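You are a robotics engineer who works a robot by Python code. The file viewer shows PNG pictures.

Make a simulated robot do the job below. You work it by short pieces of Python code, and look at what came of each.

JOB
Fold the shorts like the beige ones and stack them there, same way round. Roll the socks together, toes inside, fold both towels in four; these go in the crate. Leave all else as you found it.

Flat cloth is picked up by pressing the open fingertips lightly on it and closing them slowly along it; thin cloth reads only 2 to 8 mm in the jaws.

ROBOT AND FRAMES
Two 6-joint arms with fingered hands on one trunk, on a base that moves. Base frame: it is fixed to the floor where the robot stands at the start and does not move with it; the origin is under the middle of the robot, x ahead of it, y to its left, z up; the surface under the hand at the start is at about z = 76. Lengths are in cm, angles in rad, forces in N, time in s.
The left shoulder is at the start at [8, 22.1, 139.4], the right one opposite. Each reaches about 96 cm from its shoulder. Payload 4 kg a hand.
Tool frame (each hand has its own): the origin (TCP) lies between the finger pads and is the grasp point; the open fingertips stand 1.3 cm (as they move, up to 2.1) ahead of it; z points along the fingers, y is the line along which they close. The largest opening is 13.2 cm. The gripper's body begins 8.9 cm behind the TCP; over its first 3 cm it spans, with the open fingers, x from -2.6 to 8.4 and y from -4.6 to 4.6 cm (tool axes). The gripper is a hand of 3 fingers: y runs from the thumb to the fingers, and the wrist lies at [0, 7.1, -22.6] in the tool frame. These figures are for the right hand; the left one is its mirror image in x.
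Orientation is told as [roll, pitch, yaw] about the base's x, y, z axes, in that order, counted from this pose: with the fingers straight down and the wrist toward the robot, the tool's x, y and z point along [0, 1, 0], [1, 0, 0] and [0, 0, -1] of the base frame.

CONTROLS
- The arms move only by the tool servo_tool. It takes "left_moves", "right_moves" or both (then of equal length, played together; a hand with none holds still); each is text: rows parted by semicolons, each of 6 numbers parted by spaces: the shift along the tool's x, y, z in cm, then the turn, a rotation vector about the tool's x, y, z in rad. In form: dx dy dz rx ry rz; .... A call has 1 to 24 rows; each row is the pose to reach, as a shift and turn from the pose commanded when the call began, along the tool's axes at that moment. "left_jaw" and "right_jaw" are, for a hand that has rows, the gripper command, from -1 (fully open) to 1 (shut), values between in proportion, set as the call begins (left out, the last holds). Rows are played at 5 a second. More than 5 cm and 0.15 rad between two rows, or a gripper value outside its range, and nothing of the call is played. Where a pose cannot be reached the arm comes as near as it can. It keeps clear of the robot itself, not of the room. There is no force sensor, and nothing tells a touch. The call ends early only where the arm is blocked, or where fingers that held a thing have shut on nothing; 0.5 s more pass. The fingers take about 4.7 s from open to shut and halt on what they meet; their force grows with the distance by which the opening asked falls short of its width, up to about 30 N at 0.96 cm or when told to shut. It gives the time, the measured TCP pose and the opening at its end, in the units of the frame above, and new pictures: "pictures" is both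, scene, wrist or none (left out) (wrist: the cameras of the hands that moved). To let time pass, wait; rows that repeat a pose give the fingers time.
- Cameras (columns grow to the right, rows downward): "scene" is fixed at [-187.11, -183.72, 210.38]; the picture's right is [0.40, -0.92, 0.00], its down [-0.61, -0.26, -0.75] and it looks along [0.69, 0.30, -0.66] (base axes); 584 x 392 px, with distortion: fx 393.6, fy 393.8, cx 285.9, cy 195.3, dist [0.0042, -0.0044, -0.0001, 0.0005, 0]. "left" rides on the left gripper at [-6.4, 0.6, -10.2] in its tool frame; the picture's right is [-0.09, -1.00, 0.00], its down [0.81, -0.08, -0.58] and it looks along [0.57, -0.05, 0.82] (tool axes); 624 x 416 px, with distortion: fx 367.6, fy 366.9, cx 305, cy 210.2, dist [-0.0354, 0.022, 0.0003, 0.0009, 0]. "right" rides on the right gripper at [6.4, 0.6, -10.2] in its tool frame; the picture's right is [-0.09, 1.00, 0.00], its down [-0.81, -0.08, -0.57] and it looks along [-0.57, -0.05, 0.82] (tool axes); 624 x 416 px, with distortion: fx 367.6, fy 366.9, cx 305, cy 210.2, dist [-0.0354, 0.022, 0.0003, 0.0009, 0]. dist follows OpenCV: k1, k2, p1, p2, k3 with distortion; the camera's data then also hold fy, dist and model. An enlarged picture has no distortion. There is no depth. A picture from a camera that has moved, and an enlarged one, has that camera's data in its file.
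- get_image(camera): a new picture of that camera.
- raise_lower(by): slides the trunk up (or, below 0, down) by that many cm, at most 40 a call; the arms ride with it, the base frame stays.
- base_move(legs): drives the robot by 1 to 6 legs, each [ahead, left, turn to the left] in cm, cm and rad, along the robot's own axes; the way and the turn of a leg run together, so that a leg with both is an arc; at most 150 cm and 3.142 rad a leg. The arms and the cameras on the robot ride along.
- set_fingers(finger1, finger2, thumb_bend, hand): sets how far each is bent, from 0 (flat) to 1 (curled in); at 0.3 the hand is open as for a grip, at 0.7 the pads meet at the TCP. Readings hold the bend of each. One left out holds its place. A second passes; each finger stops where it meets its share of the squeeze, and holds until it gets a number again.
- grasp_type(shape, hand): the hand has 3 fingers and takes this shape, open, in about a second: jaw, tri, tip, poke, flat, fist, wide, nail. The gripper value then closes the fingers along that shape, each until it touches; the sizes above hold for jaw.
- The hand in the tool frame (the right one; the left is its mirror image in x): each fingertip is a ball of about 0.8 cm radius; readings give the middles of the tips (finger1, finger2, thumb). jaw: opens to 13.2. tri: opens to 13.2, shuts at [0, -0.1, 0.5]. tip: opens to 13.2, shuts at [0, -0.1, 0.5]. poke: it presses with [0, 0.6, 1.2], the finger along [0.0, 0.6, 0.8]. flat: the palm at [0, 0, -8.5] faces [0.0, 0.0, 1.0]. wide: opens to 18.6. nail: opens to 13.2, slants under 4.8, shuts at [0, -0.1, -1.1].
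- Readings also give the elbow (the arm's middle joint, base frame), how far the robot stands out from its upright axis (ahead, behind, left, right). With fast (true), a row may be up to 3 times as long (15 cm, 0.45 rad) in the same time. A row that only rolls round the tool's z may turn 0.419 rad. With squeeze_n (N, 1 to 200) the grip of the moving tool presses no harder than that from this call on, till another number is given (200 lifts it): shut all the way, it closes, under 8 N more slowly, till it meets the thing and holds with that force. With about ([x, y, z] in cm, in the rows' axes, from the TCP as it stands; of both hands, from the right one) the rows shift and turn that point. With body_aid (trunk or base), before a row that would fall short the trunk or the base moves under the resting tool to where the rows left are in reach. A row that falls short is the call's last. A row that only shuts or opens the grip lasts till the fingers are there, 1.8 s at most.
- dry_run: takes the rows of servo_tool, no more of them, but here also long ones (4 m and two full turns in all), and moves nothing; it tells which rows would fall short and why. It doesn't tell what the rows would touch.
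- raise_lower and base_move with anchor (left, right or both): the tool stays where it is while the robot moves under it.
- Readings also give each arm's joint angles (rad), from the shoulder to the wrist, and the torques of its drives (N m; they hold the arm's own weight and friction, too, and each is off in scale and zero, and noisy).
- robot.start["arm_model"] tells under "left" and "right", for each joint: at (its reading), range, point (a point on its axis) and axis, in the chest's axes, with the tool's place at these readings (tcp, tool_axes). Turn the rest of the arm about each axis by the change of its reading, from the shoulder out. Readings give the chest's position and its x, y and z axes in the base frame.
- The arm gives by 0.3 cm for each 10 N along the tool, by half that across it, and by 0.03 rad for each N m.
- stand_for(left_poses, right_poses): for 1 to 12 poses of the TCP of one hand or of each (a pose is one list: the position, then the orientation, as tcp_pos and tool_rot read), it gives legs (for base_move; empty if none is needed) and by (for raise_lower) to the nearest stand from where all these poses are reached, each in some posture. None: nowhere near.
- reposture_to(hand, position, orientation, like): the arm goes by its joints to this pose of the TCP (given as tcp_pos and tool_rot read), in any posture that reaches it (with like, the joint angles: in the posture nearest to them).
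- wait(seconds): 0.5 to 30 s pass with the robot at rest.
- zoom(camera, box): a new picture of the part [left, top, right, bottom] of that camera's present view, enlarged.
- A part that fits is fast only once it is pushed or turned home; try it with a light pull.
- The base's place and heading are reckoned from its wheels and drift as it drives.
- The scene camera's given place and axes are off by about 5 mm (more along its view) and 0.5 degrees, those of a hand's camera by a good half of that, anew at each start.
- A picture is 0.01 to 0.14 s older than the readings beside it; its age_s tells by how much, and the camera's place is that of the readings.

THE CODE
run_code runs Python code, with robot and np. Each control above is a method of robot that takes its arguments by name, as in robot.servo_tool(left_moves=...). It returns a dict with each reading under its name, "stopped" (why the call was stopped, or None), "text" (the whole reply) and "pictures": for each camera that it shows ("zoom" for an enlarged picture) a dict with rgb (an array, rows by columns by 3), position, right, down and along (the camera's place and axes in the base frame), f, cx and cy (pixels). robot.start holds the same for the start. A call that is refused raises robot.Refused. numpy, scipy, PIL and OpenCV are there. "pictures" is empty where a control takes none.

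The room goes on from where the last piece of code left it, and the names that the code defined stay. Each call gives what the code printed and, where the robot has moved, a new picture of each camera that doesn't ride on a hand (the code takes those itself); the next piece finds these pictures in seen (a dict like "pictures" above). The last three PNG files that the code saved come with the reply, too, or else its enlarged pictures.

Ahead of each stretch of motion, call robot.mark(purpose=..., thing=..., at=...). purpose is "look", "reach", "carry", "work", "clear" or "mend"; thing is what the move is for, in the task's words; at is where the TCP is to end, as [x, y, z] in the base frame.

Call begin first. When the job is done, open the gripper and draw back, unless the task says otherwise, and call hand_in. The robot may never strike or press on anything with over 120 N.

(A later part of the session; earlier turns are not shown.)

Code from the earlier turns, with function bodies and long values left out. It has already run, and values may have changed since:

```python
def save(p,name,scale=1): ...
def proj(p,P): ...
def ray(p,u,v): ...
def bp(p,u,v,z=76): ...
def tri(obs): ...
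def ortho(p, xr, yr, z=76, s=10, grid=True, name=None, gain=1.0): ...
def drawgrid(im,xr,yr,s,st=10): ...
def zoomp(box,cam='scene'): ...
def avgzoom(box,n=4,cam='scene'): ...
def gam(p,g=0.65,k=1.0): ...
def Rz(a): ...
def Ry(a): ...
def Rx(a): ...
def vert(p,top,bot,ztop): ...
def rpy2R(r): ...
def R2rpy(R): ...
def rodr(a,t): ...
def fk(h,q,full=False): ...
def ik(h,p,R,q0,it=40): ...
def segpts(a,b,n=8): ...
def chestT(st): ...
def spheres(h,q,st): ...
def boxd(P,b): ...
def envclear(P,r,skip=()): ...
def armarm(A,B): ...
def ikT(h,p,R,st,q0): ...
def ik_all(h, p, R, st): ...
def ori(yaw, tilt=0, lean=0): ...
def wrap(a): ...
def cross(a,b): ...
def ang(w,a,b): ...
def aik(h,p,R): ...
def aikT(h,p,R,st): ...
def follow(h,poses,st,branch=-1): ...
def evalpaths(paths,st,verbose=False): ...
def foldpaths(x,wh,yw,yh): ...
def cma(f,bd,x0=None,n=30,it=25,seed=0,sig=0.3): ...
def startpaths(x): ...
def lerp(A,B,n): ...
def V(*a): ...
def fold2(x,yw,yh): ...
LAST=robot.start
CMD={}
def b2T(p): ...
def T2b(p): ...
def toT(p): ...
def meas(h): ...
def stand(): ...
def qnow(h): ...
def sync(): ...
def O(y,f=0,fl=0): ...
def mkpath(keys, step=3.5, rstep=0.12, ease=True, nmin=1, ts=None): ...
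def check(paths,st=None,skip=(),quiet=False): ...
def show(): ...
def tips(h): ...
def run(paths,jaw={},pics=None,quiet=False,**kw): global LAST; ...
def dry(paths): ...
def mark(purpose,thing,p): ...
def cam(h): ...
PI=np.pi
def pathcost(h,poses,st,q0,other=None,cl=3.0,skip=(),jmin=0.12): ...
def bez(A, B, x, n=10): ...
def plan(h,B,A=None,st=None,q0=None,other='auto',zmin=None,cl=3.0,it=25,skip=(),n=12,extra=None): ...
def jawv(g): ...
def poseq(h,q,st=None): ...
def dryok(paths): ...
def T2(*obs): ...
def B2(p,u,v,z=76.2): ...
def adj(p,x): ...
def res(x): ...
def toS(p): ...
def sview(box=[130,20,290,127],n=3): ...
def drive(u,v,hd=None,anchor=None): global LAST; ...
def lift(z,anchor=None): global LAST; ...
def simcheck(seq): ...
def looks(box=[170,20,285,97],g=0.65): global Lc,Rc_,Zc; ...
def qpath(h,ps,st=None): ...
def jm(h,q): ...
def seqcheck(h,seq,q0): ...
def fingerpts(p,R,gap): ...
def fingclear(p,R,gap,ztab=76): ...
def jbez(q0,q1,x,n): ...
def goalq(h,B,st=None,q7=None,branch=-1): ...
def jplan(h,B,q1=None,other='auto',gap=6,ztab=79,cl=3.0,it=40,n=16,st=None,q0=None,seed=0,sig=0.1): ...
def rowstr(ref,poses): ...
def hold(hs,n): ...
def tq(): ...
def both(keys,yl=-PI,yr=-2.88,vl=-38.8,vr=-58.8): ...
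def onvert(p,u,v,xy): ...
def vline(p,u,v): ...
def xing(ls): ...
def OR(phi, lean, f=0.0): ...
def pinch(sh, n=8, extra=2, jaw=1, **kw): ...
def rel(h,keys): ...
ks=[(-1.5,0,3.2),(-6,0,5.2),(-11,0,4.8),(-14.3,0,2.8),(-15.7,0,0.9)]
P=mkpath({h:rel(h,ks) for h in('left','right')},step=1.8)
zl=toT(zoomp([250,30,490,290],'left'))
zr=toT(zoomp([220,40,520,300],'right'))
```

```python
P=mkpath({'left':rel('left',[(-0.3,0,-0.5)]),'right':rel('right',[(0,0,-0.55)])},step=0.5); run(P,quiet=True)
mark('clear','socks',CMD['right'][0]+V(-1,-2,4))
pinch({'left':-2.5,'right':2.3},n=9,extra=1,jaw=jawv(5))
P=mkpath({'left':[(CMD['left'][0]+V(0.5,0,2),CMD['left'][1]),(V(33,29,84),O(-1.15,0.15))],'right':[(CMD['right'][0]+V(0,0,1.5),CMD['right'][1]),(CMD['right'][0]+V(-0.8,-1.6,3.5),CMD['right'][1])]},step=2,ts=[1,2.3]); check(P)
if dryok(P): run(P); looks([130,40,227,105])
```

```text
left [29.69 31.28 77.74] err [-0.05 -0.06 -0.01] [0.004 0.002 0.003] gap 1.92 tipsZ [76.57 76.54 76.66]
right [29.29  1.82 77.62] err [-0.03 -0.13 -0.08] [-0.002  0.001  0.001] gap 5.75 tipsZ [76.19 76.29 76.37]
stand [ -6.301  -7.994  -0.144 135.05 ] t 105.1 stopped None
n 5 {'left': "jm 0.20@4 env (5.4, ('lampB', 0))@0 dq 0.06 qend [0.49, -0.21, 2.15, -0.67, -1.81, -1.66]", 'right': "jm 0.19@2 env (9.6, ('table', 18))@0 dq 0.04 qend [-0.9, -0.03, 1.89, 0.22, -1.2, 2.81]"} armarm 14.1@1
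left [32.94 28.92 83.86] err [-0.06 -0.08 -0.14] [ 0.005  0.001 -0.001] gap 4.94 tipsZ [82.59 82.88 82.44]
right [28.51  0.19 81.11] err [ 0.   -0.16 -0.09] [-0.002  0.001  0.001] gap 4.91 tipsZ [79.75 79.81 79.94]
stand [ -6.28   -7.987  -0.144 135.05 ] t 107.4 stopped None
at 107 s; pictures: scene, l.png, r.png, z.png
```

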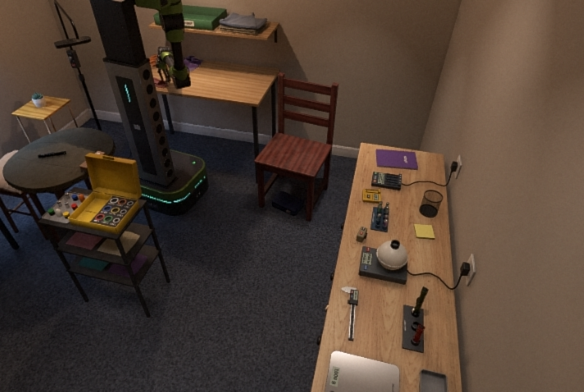

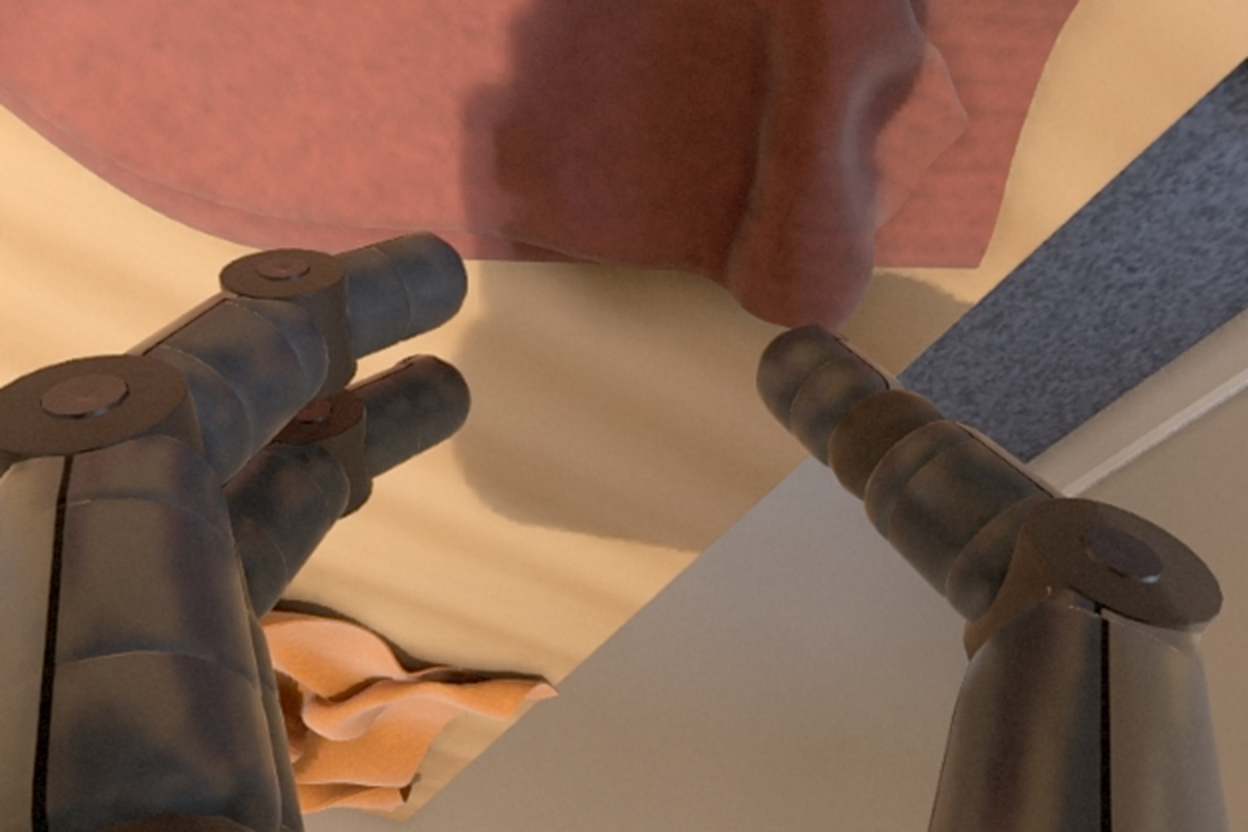

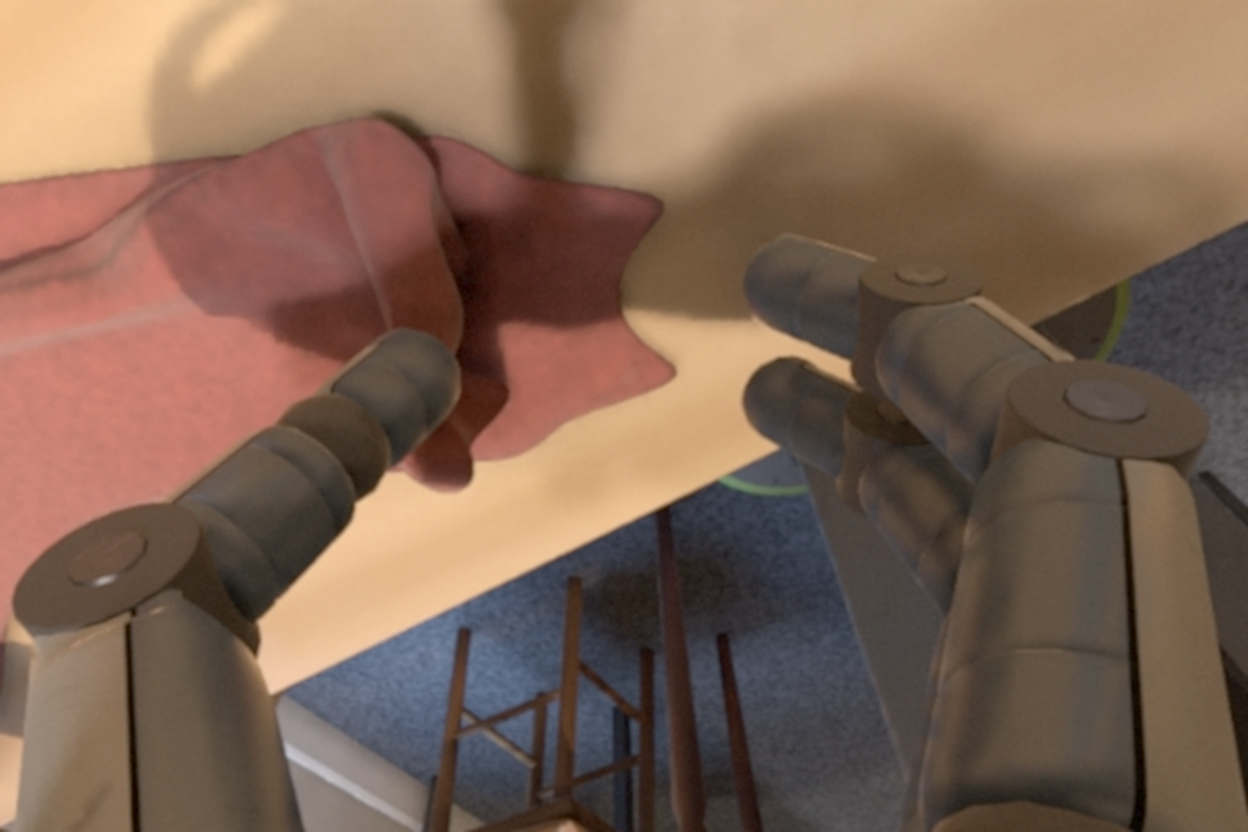

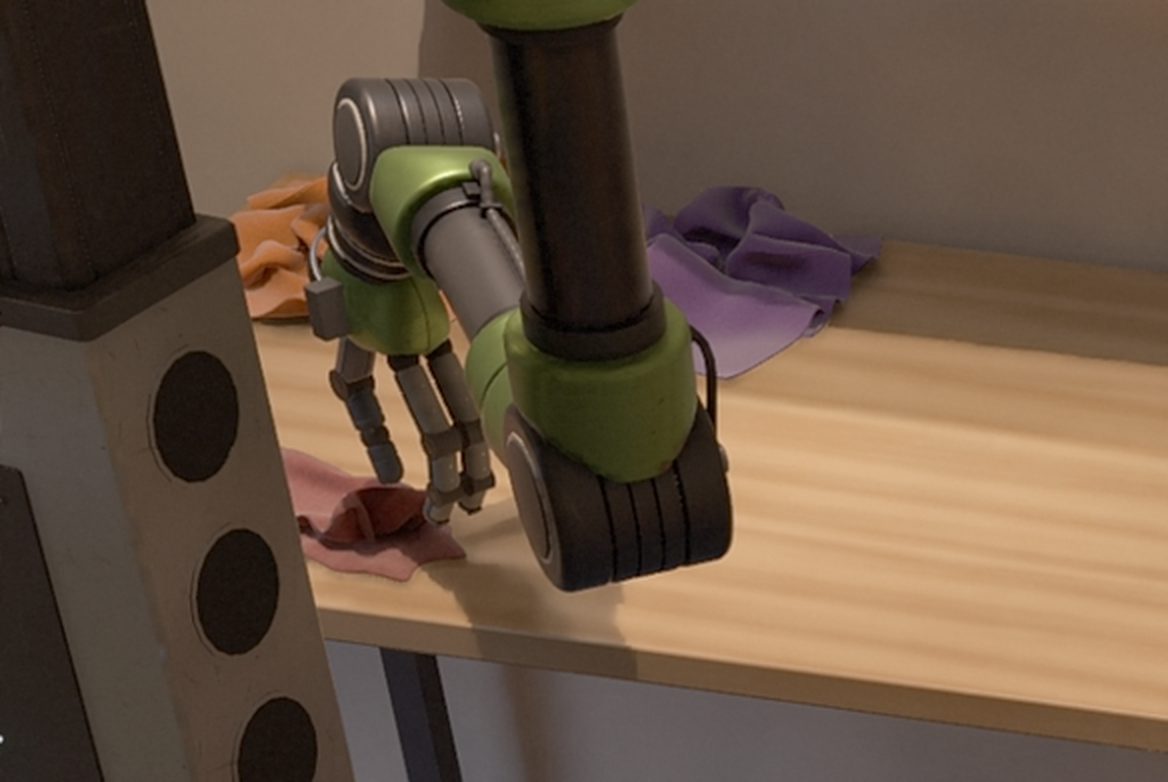

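```python
def azoom(box,camn,n=3):
    p=avgzoom(box,n,camn); return toT(p)
zr=azoom([60,30,370,270],'right'); save(gam(zr,0.6),'r.png',2)
zs_=sview([150,72,180,92],4); save(gam(zs_,0.6),'z.png',2)
print('lower toe',B2(Rc_,664,205,76.13),B2(Rc_,676,372,76.13),'hump',B2(Rc_,380,120,77.5),B2(Rc_,445,490,77.5),B2(Rc_,462,320,77.5))
print('lower cuff',B2(Lc,980,267,76.2),'upper corner',B2(Lc,965,120,76.6),'hump',B2(Lc,800,320,78),B2(Lc,840,100,78.5))
```

```text
lower toe [29.  -1.5 76.1] [25.3  0.3 76.1] hump [33.5  1.7 77.5] [26.3  6.4 77.5] [29.6  3.1 77.5]
lower cuff [30.3 37.6 76.2] upper corner [27.8 34.3 76.6] hump [33.1 33.9 78. ] [28.5 31.  78.5]
at 107 s; pictures: r.png, z.png
```

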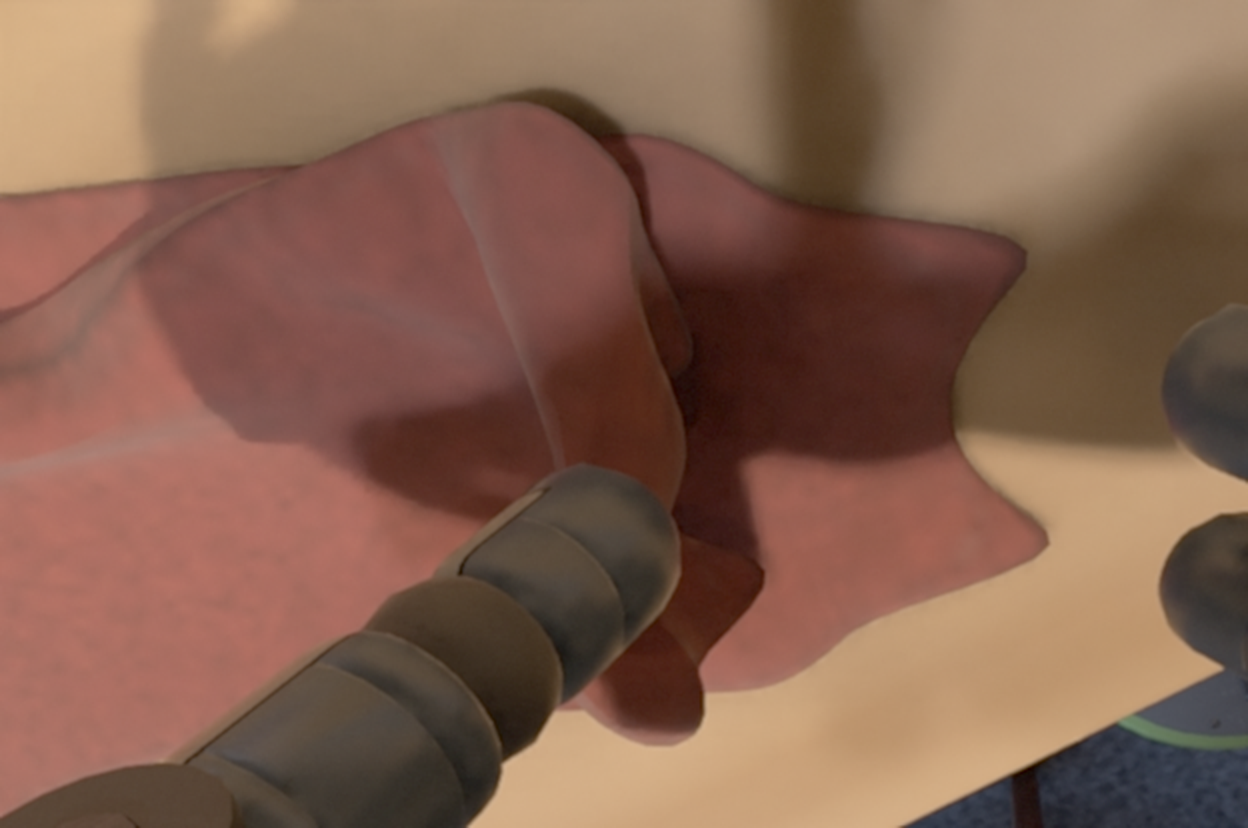

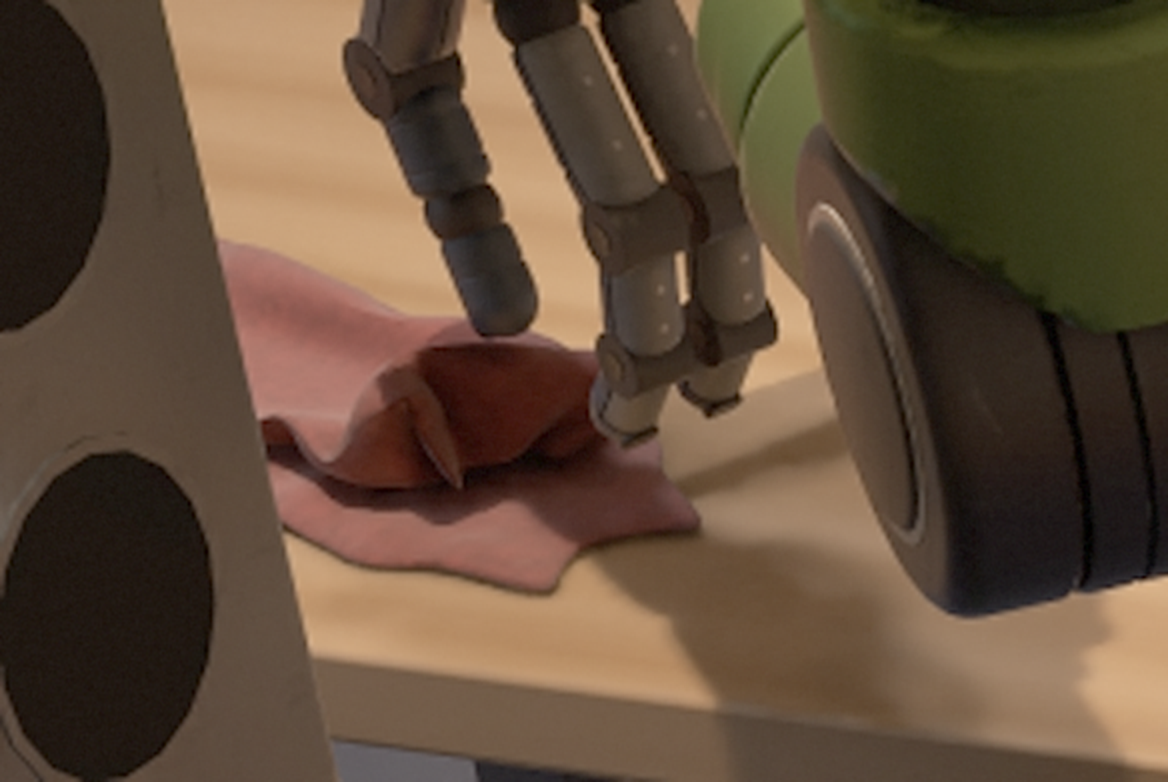

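```python
CR=dict(position=V(6.4,0.6,-10.2),right=V(-0.09,1.0,0),down=V(-0.81,-0.08,-0.57),along=V(-0.57,-0.05,0.82),f=367.6,fy=366.9,cx=305,cy=210.2,dist=V(-0.0354,0.022,0.0003,0.0009,0))
p_,R_=meas('right')
for k in('right','down','along'): CR[k]=R_.T@Rc_[k]
def onx(u,v,x):
    d=ray(CR,u/2,v/2); return np.round(CR['position']+d*(x-6.4)/d[0],2)
for g,t,f_ in[(0,(270,510),(922,385)),(0.65,(208,525),(932,385)),(4.2,(125,553),(1087,398)),(6.9,(58,577),(1160,412))]:
    print(g,'thumb PIP',onx(*t,1.15),'finger PIP',onx(*f_,2.35))
print('disc radius',np.linalg.norm(onx(192,520,1.15)-onx(352,495,1.15))/2,'DIP',onx(745,285,2.2))
```

```text
0 thumb PIP [ 1.15 -3.79 -3.97] finger PIP [ 2.35  3.25 -4.21]
0.65 thumb PIP [ 1.15 -4.45 -4.15] finger PIP [ 2.35  3.34 -4.22]
4.2 thumb PIP [ 1.15 -5.23 -4.52] finger PIP [ 2.35  4.61 -4.63]
6.9 thumb PIP [ 1.15 -5.82 -4.83] finger PIP [ 2.35  5.09 -4.92]
disc radius 0.9185450451665396 DIP [ 2.2   1.98 -1.35]
at 107 s; pictures: none, as the robot has not moved
```

```python
def handlow(R,gap):
    g=gap/2+0.8; ty=3.85+0.31*gap; fy=3.25+0.29*gap; zz=-4.05-0.11*gap
    F=np.array([[1.2,g,0.5],[-1.2,g,0.5],[0,-g,0.45],[0,-ty,zz],[1.2,fy,zz],[-1.2,fy,zz],[0,0,-11],[0,7.1,-22.6]]); r=np.array([.8,.8,.8,1.15,1.15,1.15,4.7,5])
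    return ((F@R.T)[:,2]-r)
P=mkpath({'left':[(V(31.8,26.8,81),O(-1.12,0.05)),(V(31.5,26.8,78.1),O(-1.12,0.0))],'right':[(V(29.6,3.9,81.3),O(-2.06)),(V(29.6,3.9,80.5),O(-2.06))]},step=1.2,ts=[1,2],nmin=5); check(P)
if dryok(P):
    mark('reach','socks',V(29.6,3.9,77.4)); run(P,jaw={'left':jawv(2),'right':jawv(6.8)},quiet=True)
    P=mkpath({'right':[(V(29.6,3.9,77.35),O(-2.06))]},step=1.0); run(P)
    pinch({'right':-1.5},n=11,extra=2,jaw=0.97,squeeze_n=12); print(LAST['right_fingertips']); looks([140,62,190,95])
```

```text
n 7 {'left': "jm 0.14@3 env (5.4, ('lampB', 0))@0 dq 0.04 qend [0.4, -0.2, 1.97, -0.72, -1.85, -1.55]", 'right': "jm 0.15@3 env (11.9, ('table', 18))@6 dq 0.03 qend [-0.95, 0.05, 1.78, 0.2, -1.16, 2.85]"} armarm 9.1@6
left [31.44 26.7  77.99] err [-0.06 -0.1  -0.11] [0.003 0.001 0.   ] gap 1.92 tipsZ [76.75 76.71 76.75]
right [29.67  3.84 77.55] err [ 0.07 -0.06  0.2 ] [ 0.006 -0.003  0.001] gap 6.63 tipsZ [76.24 76.22 76.37]
stand [ -6.355  -8.016  -0.144 135.07 ] t 110.5 stopped None
left [31.44 26.73 77.98] err [-0.06 -0.07 -0.12] [0.003 0.001 0.   ] gap 1.92 tipsZ [76.74 76.7  76.74]
right [30.4   5.23 77.58] err [0.09 0.01 0.23] [ 0.005 -0.005  0.001] gap 0.86 tipsZ [76.27 76.29 76.48]
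stand [ -6.328  -7.97   -0.144 135.05 ] t 113.7 stopped None
[[1.18, 0.04, 0.51], [-1.27, 0.07, 0.49], [-0.02, -2.18, 0.32]]
at 116 s; pictures: scene, l.png, r.png, z.png
```

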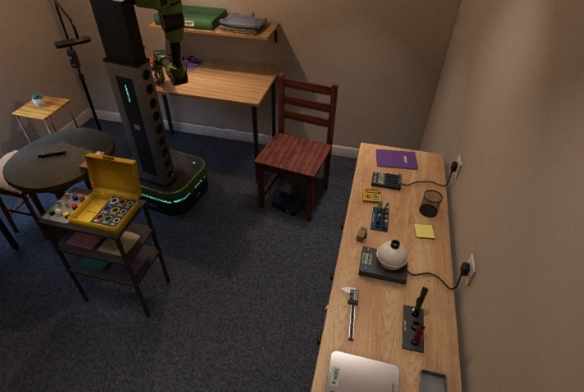

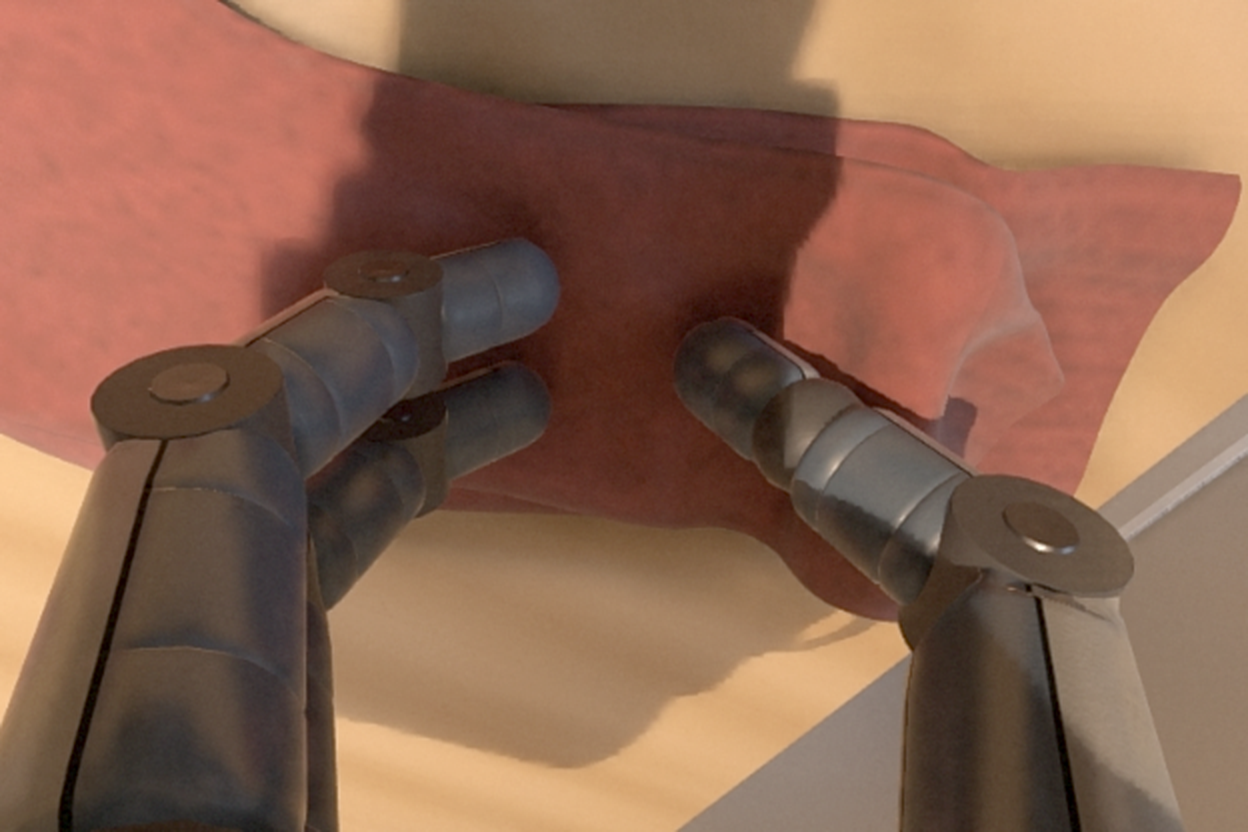

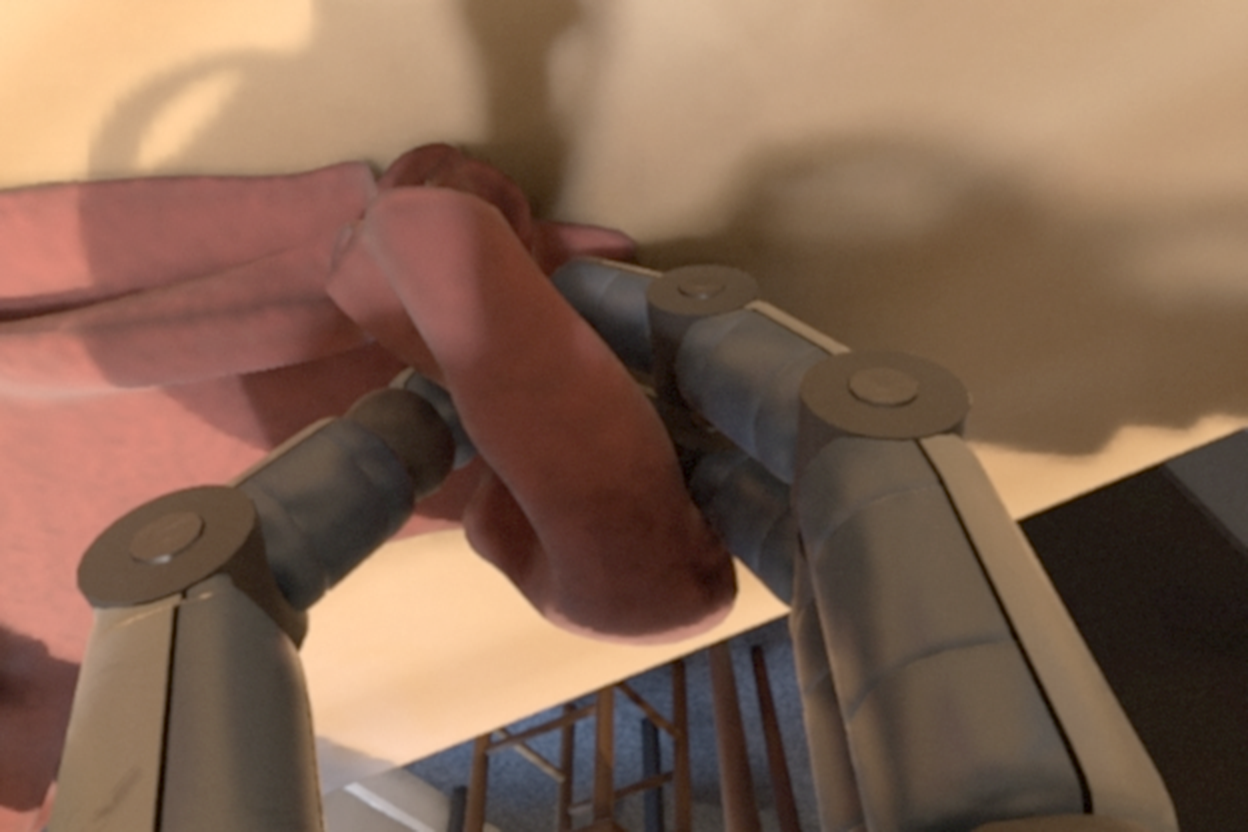

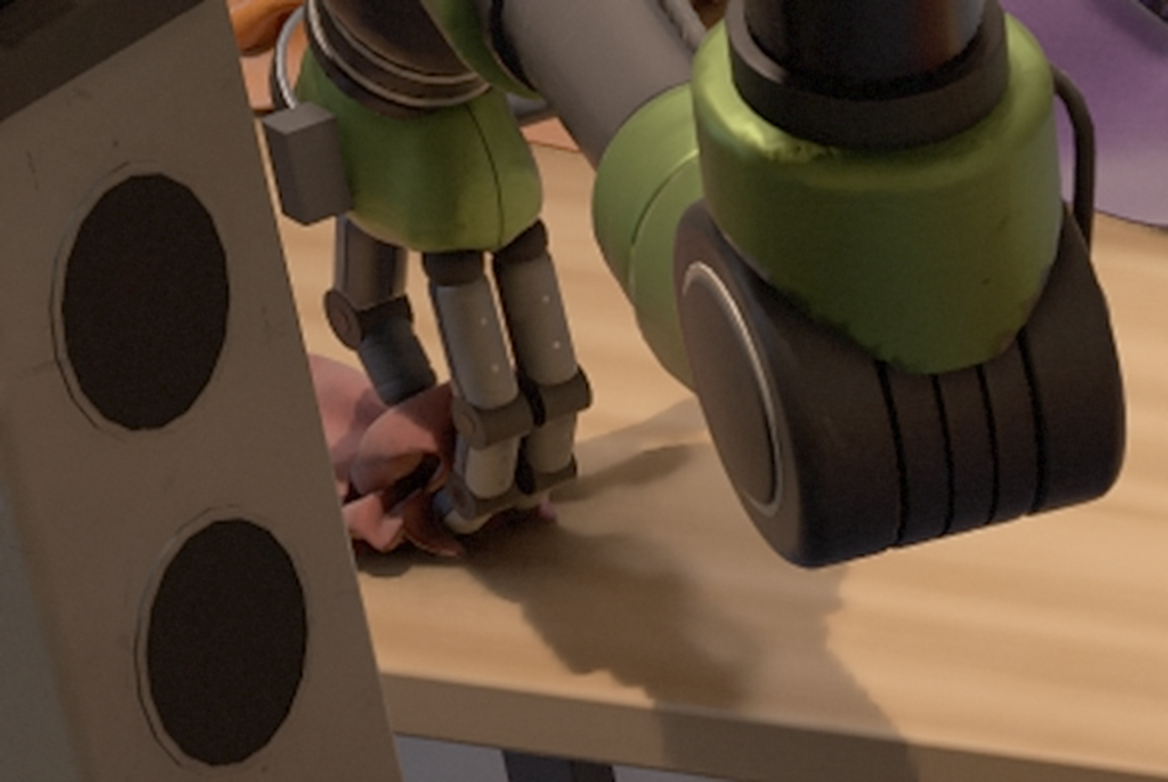

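```python
P=mkpath({'left':[(V(27.6,34.8,78.05),O(-1.12,0.0))]},step=0.9); check(P)
if dryok(P):
    mark('work','socks',P['left'][-1][0]); run(P); Lc=cam('left'); save(gam(Lc),'l.png',2)
```

```text
n 11 {'left': "jm 0.17@0 env (5.4, ('lampB', 0))@0 dq 0.03 qend [0.69, -0.21, 1.98, -0.7, -1.66, -1.77]"} armarm 10.0@0
left [27.55 34.74 77.96] err [-0.05 -0.06 -0.09] [-0.  0.  0.] gap 2.18 tipsZ [76.73 76.48 76.73]
right [30.36  5.26 77.5 ] err [0.06 0.03 0.15] [ 0.004 -0.002  0.002] gap 0.83 tipsZ [76.35 76.27 76.36]
stand [ -6.318  -7.971  -0.144 135.05 ] t 120.4 stopped None
at 121 s; pictures: scene, l.png
```

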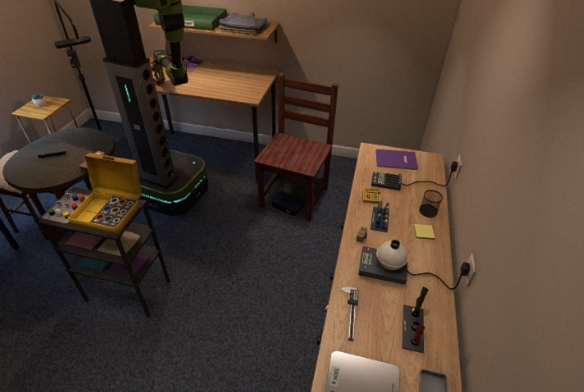

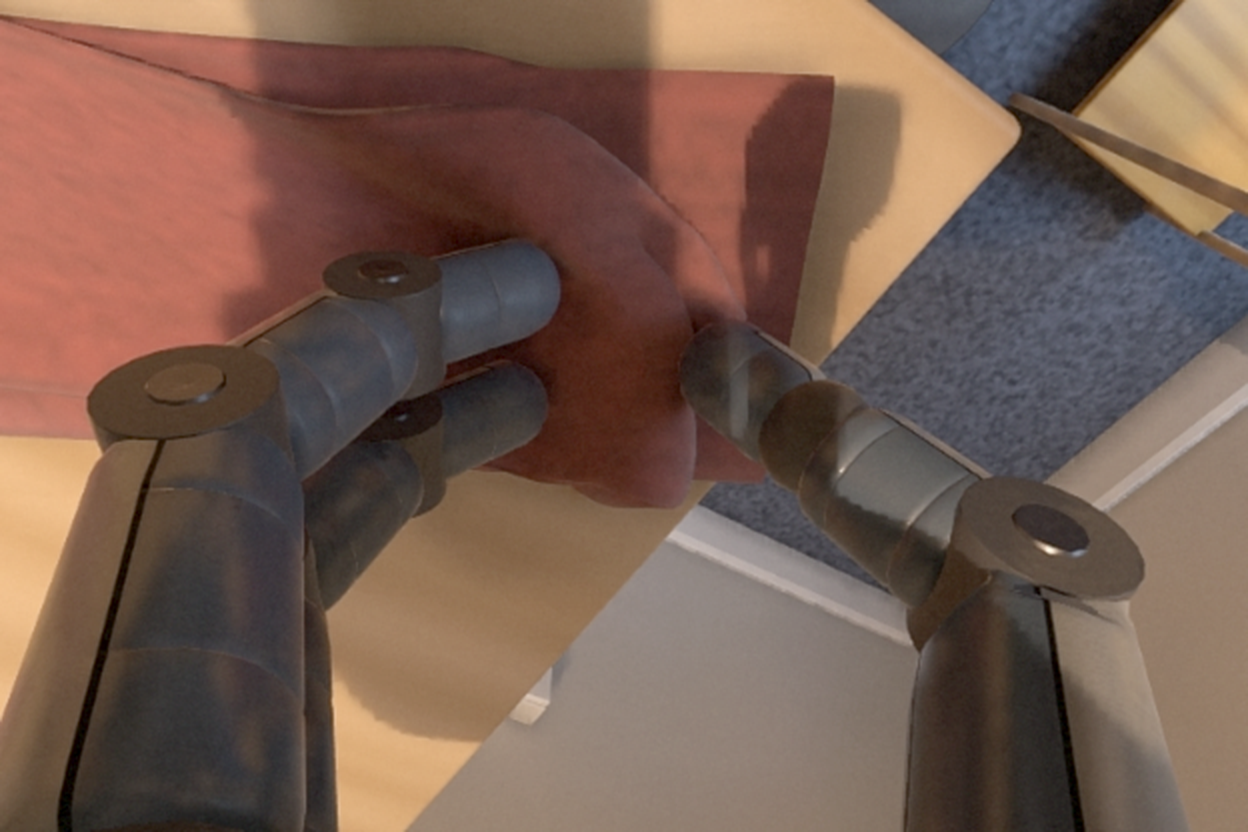

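```python
s0=stand()
for z_ in(135,128):
  for u_,v_ in[(33,-15),(38,-15),(42,-15),(36,-22),(40,-22),(43,-22),(40,-28)]:
    out=[]
    for phi in(-0.45,0,0.45):
        ps=[(V(u_,v_,77.5+3*max(0,a)),OR(phi,a)) for a in np.linspace(-0.7,1.45,8)]
        r_=evalpaths({'right':ps},(s0[0],s0[1],s0[2],z_),True); out.append((r_['right']['jm'],r_['right']['env'][0]) if isinstance(r_,dict) else 'x')
    print(z_,u_,v_,out)
```

```text
135 33 -15 [(0.1, 4.0), (0.08, 4.0), (-0.02, 4.0)]
135 38 -15 ['x', (0.19, 4.0), (0.0, 4.0)]
135 42 -15 ['x', (0.26, 4.0), (0.03, 4.0)]
135 36 -22 [(0.1, 4.0), (0.11, 4.0), (-0.15, 4.0)]
135 40 -22 ['x', (0.19, 4.0), (-0.11, 4.0)]
135 43 -22 ['x', (0.23, 4.0), (-0.07, 4.0)]
135 40 -28 [(0.17, 4.0), (0.09, 4.0), (-0.19, 4.0)]
128 33 -15 [(-0.16, 4.0), (-0.12, 4.0), (-0.06, 4.0)]
128 38 -15 [(-0.02, 4.0), (-0.03, 4.0), (-0.05, 4.0)]
128 42 -15 ['x', (0.06, 4.0), (-0.04, 4.0)]
128 36 -22 [(-0.14, 4.0), (-0.07, 4.0), (-0.2, 4.0)]
128 40 -22 [(-0.05, 4.0), (-0.0, 4.0), (-0.18, 4.0)]
128 43 -22 [(0.04, 4.0), (0.05, 4.0), (-0.16, 4.0)]
128 40 -28 [(-0.07, 4.0), (0.03, 4.0), (-0.28, 4.0)]
at 121 s; pictures: none, as the robot has not moved
```

```python
P=mkpath({'left':rel('left',[(0,0,-0.45)]),'right':rel('right',[(0,0,0.5)])},step=0.5); run(P,quiet=True)
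P=mkpath({'left':rel('left',[(5,-19,0)]),'right':rel('right',[(5,-19.3,0)])},step=1.8); check(P)
if dryok(P):
    mark('work','socks',P['right'][-1][0]); run(P); looks([150,55,220,102])
```

```text
n 12 {'left': "jm -0.06@11 env (5.4, ('lampB', 0))@0 dq 0.07 qend [0.04, -0.19, 1.95, -0.67, -2.07, -1.25]", 'right': "jm 0.19@0 env (9.2, ('table', 18))@0 dq 0.05 qend [-0.46, -0.08, 1.85, 0.49, -1.26, 2.34]"} armarm 14.6@0
left hand would fall short: row 11, 12 (row 11: joint 5 at its end (1 is at the shoulder); short by 1.4 cm and 0.0 rad; no clear posture reaches the last pose from here; it does with the base 10.0 cm ahead and 0.0 to the left; it does with the tool turned by [-0.052, -0.262, 0.0] rad about the base axes; with body_aid the robot looks for a place from which the rows are in reach)
at 122 s; pictures: scene
```

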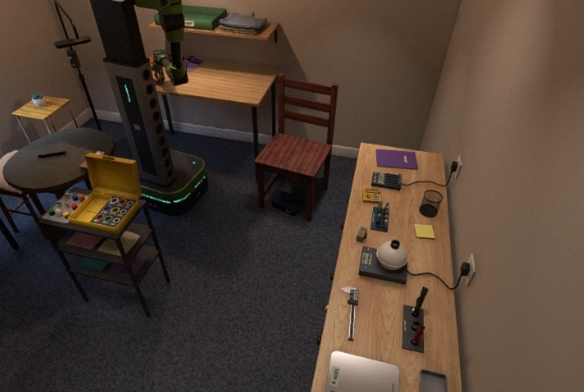

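```python
P=mkpath({'left':[(CMD['left'][0]+V(5,-19,0.1),O(-1.25,0.12))],'right':rel('right',[(5,-19.3,0)])},step=1.8); check(P)
if dryok(P):
    mark('work','socks',P['right'][-1][0]); run(P); looks([150,55,220,102])
```

```text
n 12 {'left': "jm 0.11@11 env (5.4, ('lampB', 0))@0 dq 0.07 qend [0.01, -0.29, 2.03, -0.67, -1.9, -1.26]", 'right': "jm 0.19@0 env (9.2, ('table', 18))@0 dq 0.05 qend [-0.46, -0.08, 1.85, 0.49, -1.26, 2.34]"} armarm 14.7@0
left [32.54 15.76 77.84] err [-0.06 -0.04  0.14] [0.    0.001 0.004] gap 2.03 tipsZ [76.44 76.68 76.55]
right [ 35.23 -14.16  77.75] err [-0.07 -0.08 -0.1 ] [0.001 0.002 0.002] gap 0.81 tipsZ [76.6  76.52 76.6 ]
stand [ -6.346  -8.028  -0.144 135.05 ] t 124.5 stopped None
at 125 s; pictures: scene, l.png, r.png, z.png
```

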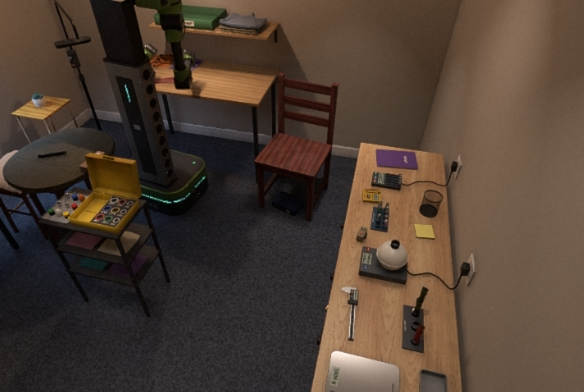

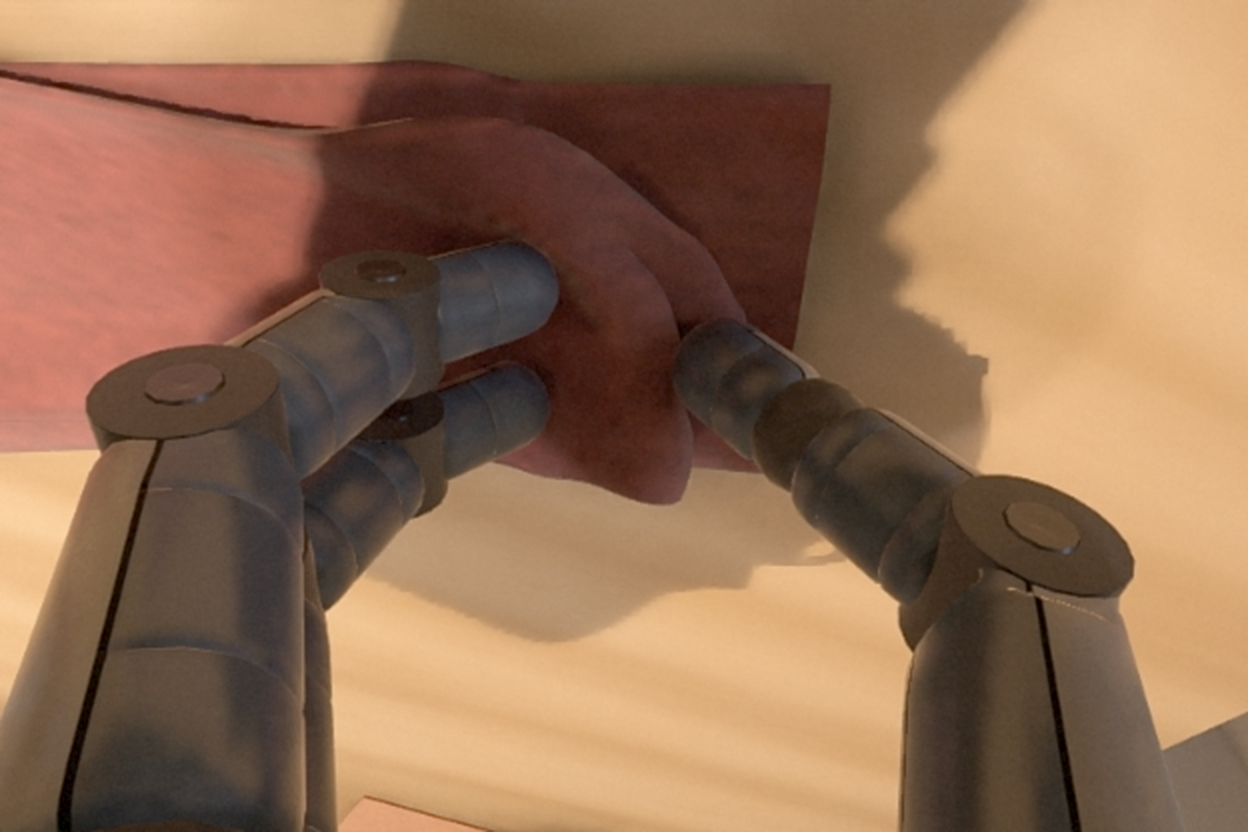

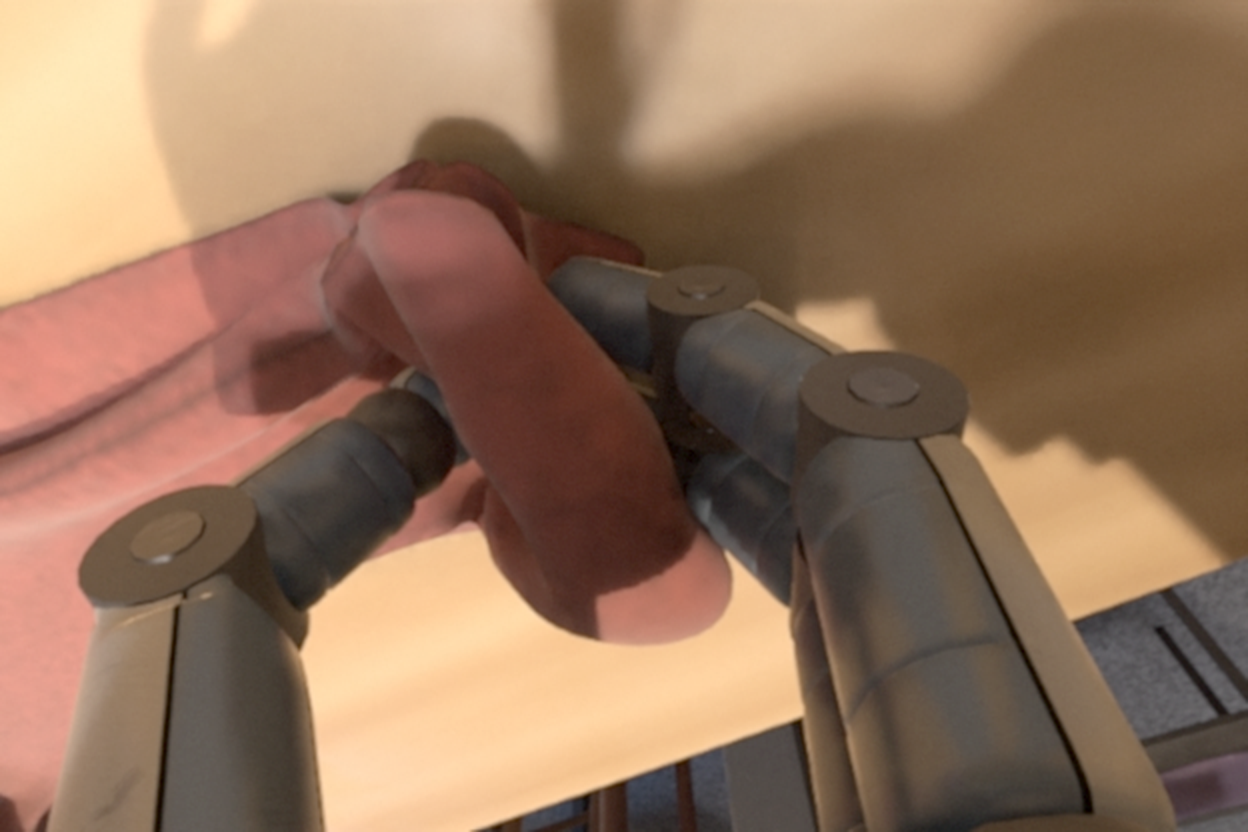

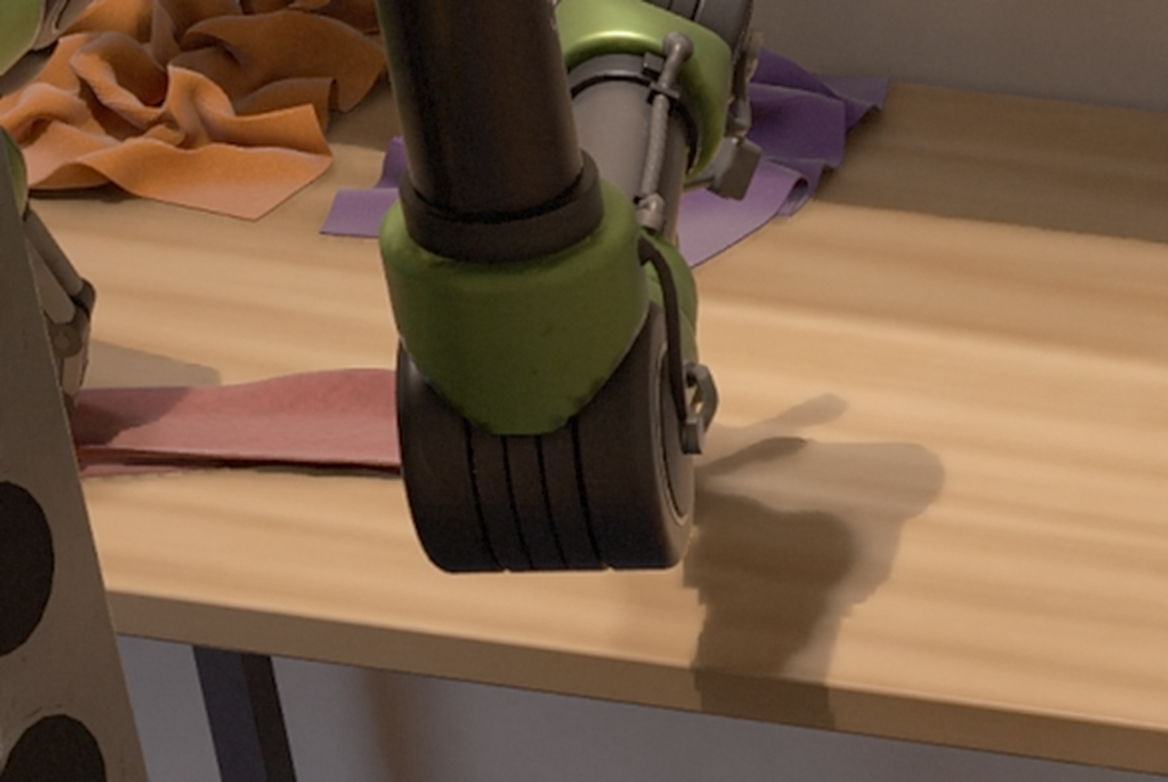

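```python
def zfor(R,gap,surf=76.55): return surf-handlow(R,gap).min()
def turnkeys(p0,p1,phi0,phi1,a0,a1,gap,n=8,f0=0,f1=0,surf=76.6,zadd=0.0):
    K=[]
    for s in np.linspace(0,1,n+1)[1:]:
        R=OR(phi0+(phi1-phi0)*s,a0+(a1-a0)*s,f0+(f1-f0)*s); p=(1-s)*np.array(p0,float)+s*np.array(p1,float)
        K.append((V(p[0],p[1],max(p[2]+zadd*np.sin(PI*s),zfor(R,gap,surf))),R))
    return K
P=mkpath({'left':[(V(32.6,16.5,81),O(-1.3,0.15)),(V(34,23,87),O(-1.9,0.2,-0.15)),(V(35,26,90),O(-2.5,0.2,-0.3))]},step=3); check(P)
if dryok(P):
    mark('clear','socks',P['left'][-1][0]); run(P,jaw={'left':jawv(9)},quiet=True)
    K=turnkeys(CMD['right'][0],V(35.6,-13,79),-0.49,-0.3,0,1.3,2.6,zadd=0.8)
    P=mkpath({'right':K},rstep=0.11); check(P); print(np.round([k[0] for k in K],1))
    if dryok(P):
        mark('work','socks',P['right'][-1][0]); run(P); looks([160,62,210,95])
```

```text
n 12 {'left': "jm 0.05@11 env (5.4, ('lampB', 0))@0 dq 0.19 qend [0.8, -0.27, 2.35, 0.27, -1.38, -2.95]"} armarm 18.5@0
n 13 {'right': "jm 0.18@11 env (4.8, ('table', 18))@12 dq 0.13 qend [-0.86, 0.61, 0.69, -0.31, -1.82, 2.59]"} armarm 15.4@12
[[ 35.3 -13.9  78.3]
 [ 35.4 -13.8  78.7]
 [ 35.4 -13.7  79. ]
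 [ 35.5 -13.5  79.2]
 [ 35.5 -13.4  79.3]
 [ 35.5 -13.3  79.4]
 [ 35.6 -13.1  80.2]
 [ 35.6 -13.   81.1]]
left [34.92 25.97 89.8 ] err [-0.08 -0.03 -0.2 ] [ 0.001 -0.001  0.004] gap 8.84 tipsZ [88.31 89.14 88.57]
right [ 35.61 -13.08  80.96] err [ 0.01 -0.08 -0.12] [ 0.004 -0.003  0.002] gap 0.42 tipsZ [80.15 80.08 78.27]
stand [ -6.218  -7.916  -0.144 135.05 ] t 131.1 stopped None
at 132 s; pictures: scene, l.png, r.png, z.png
```

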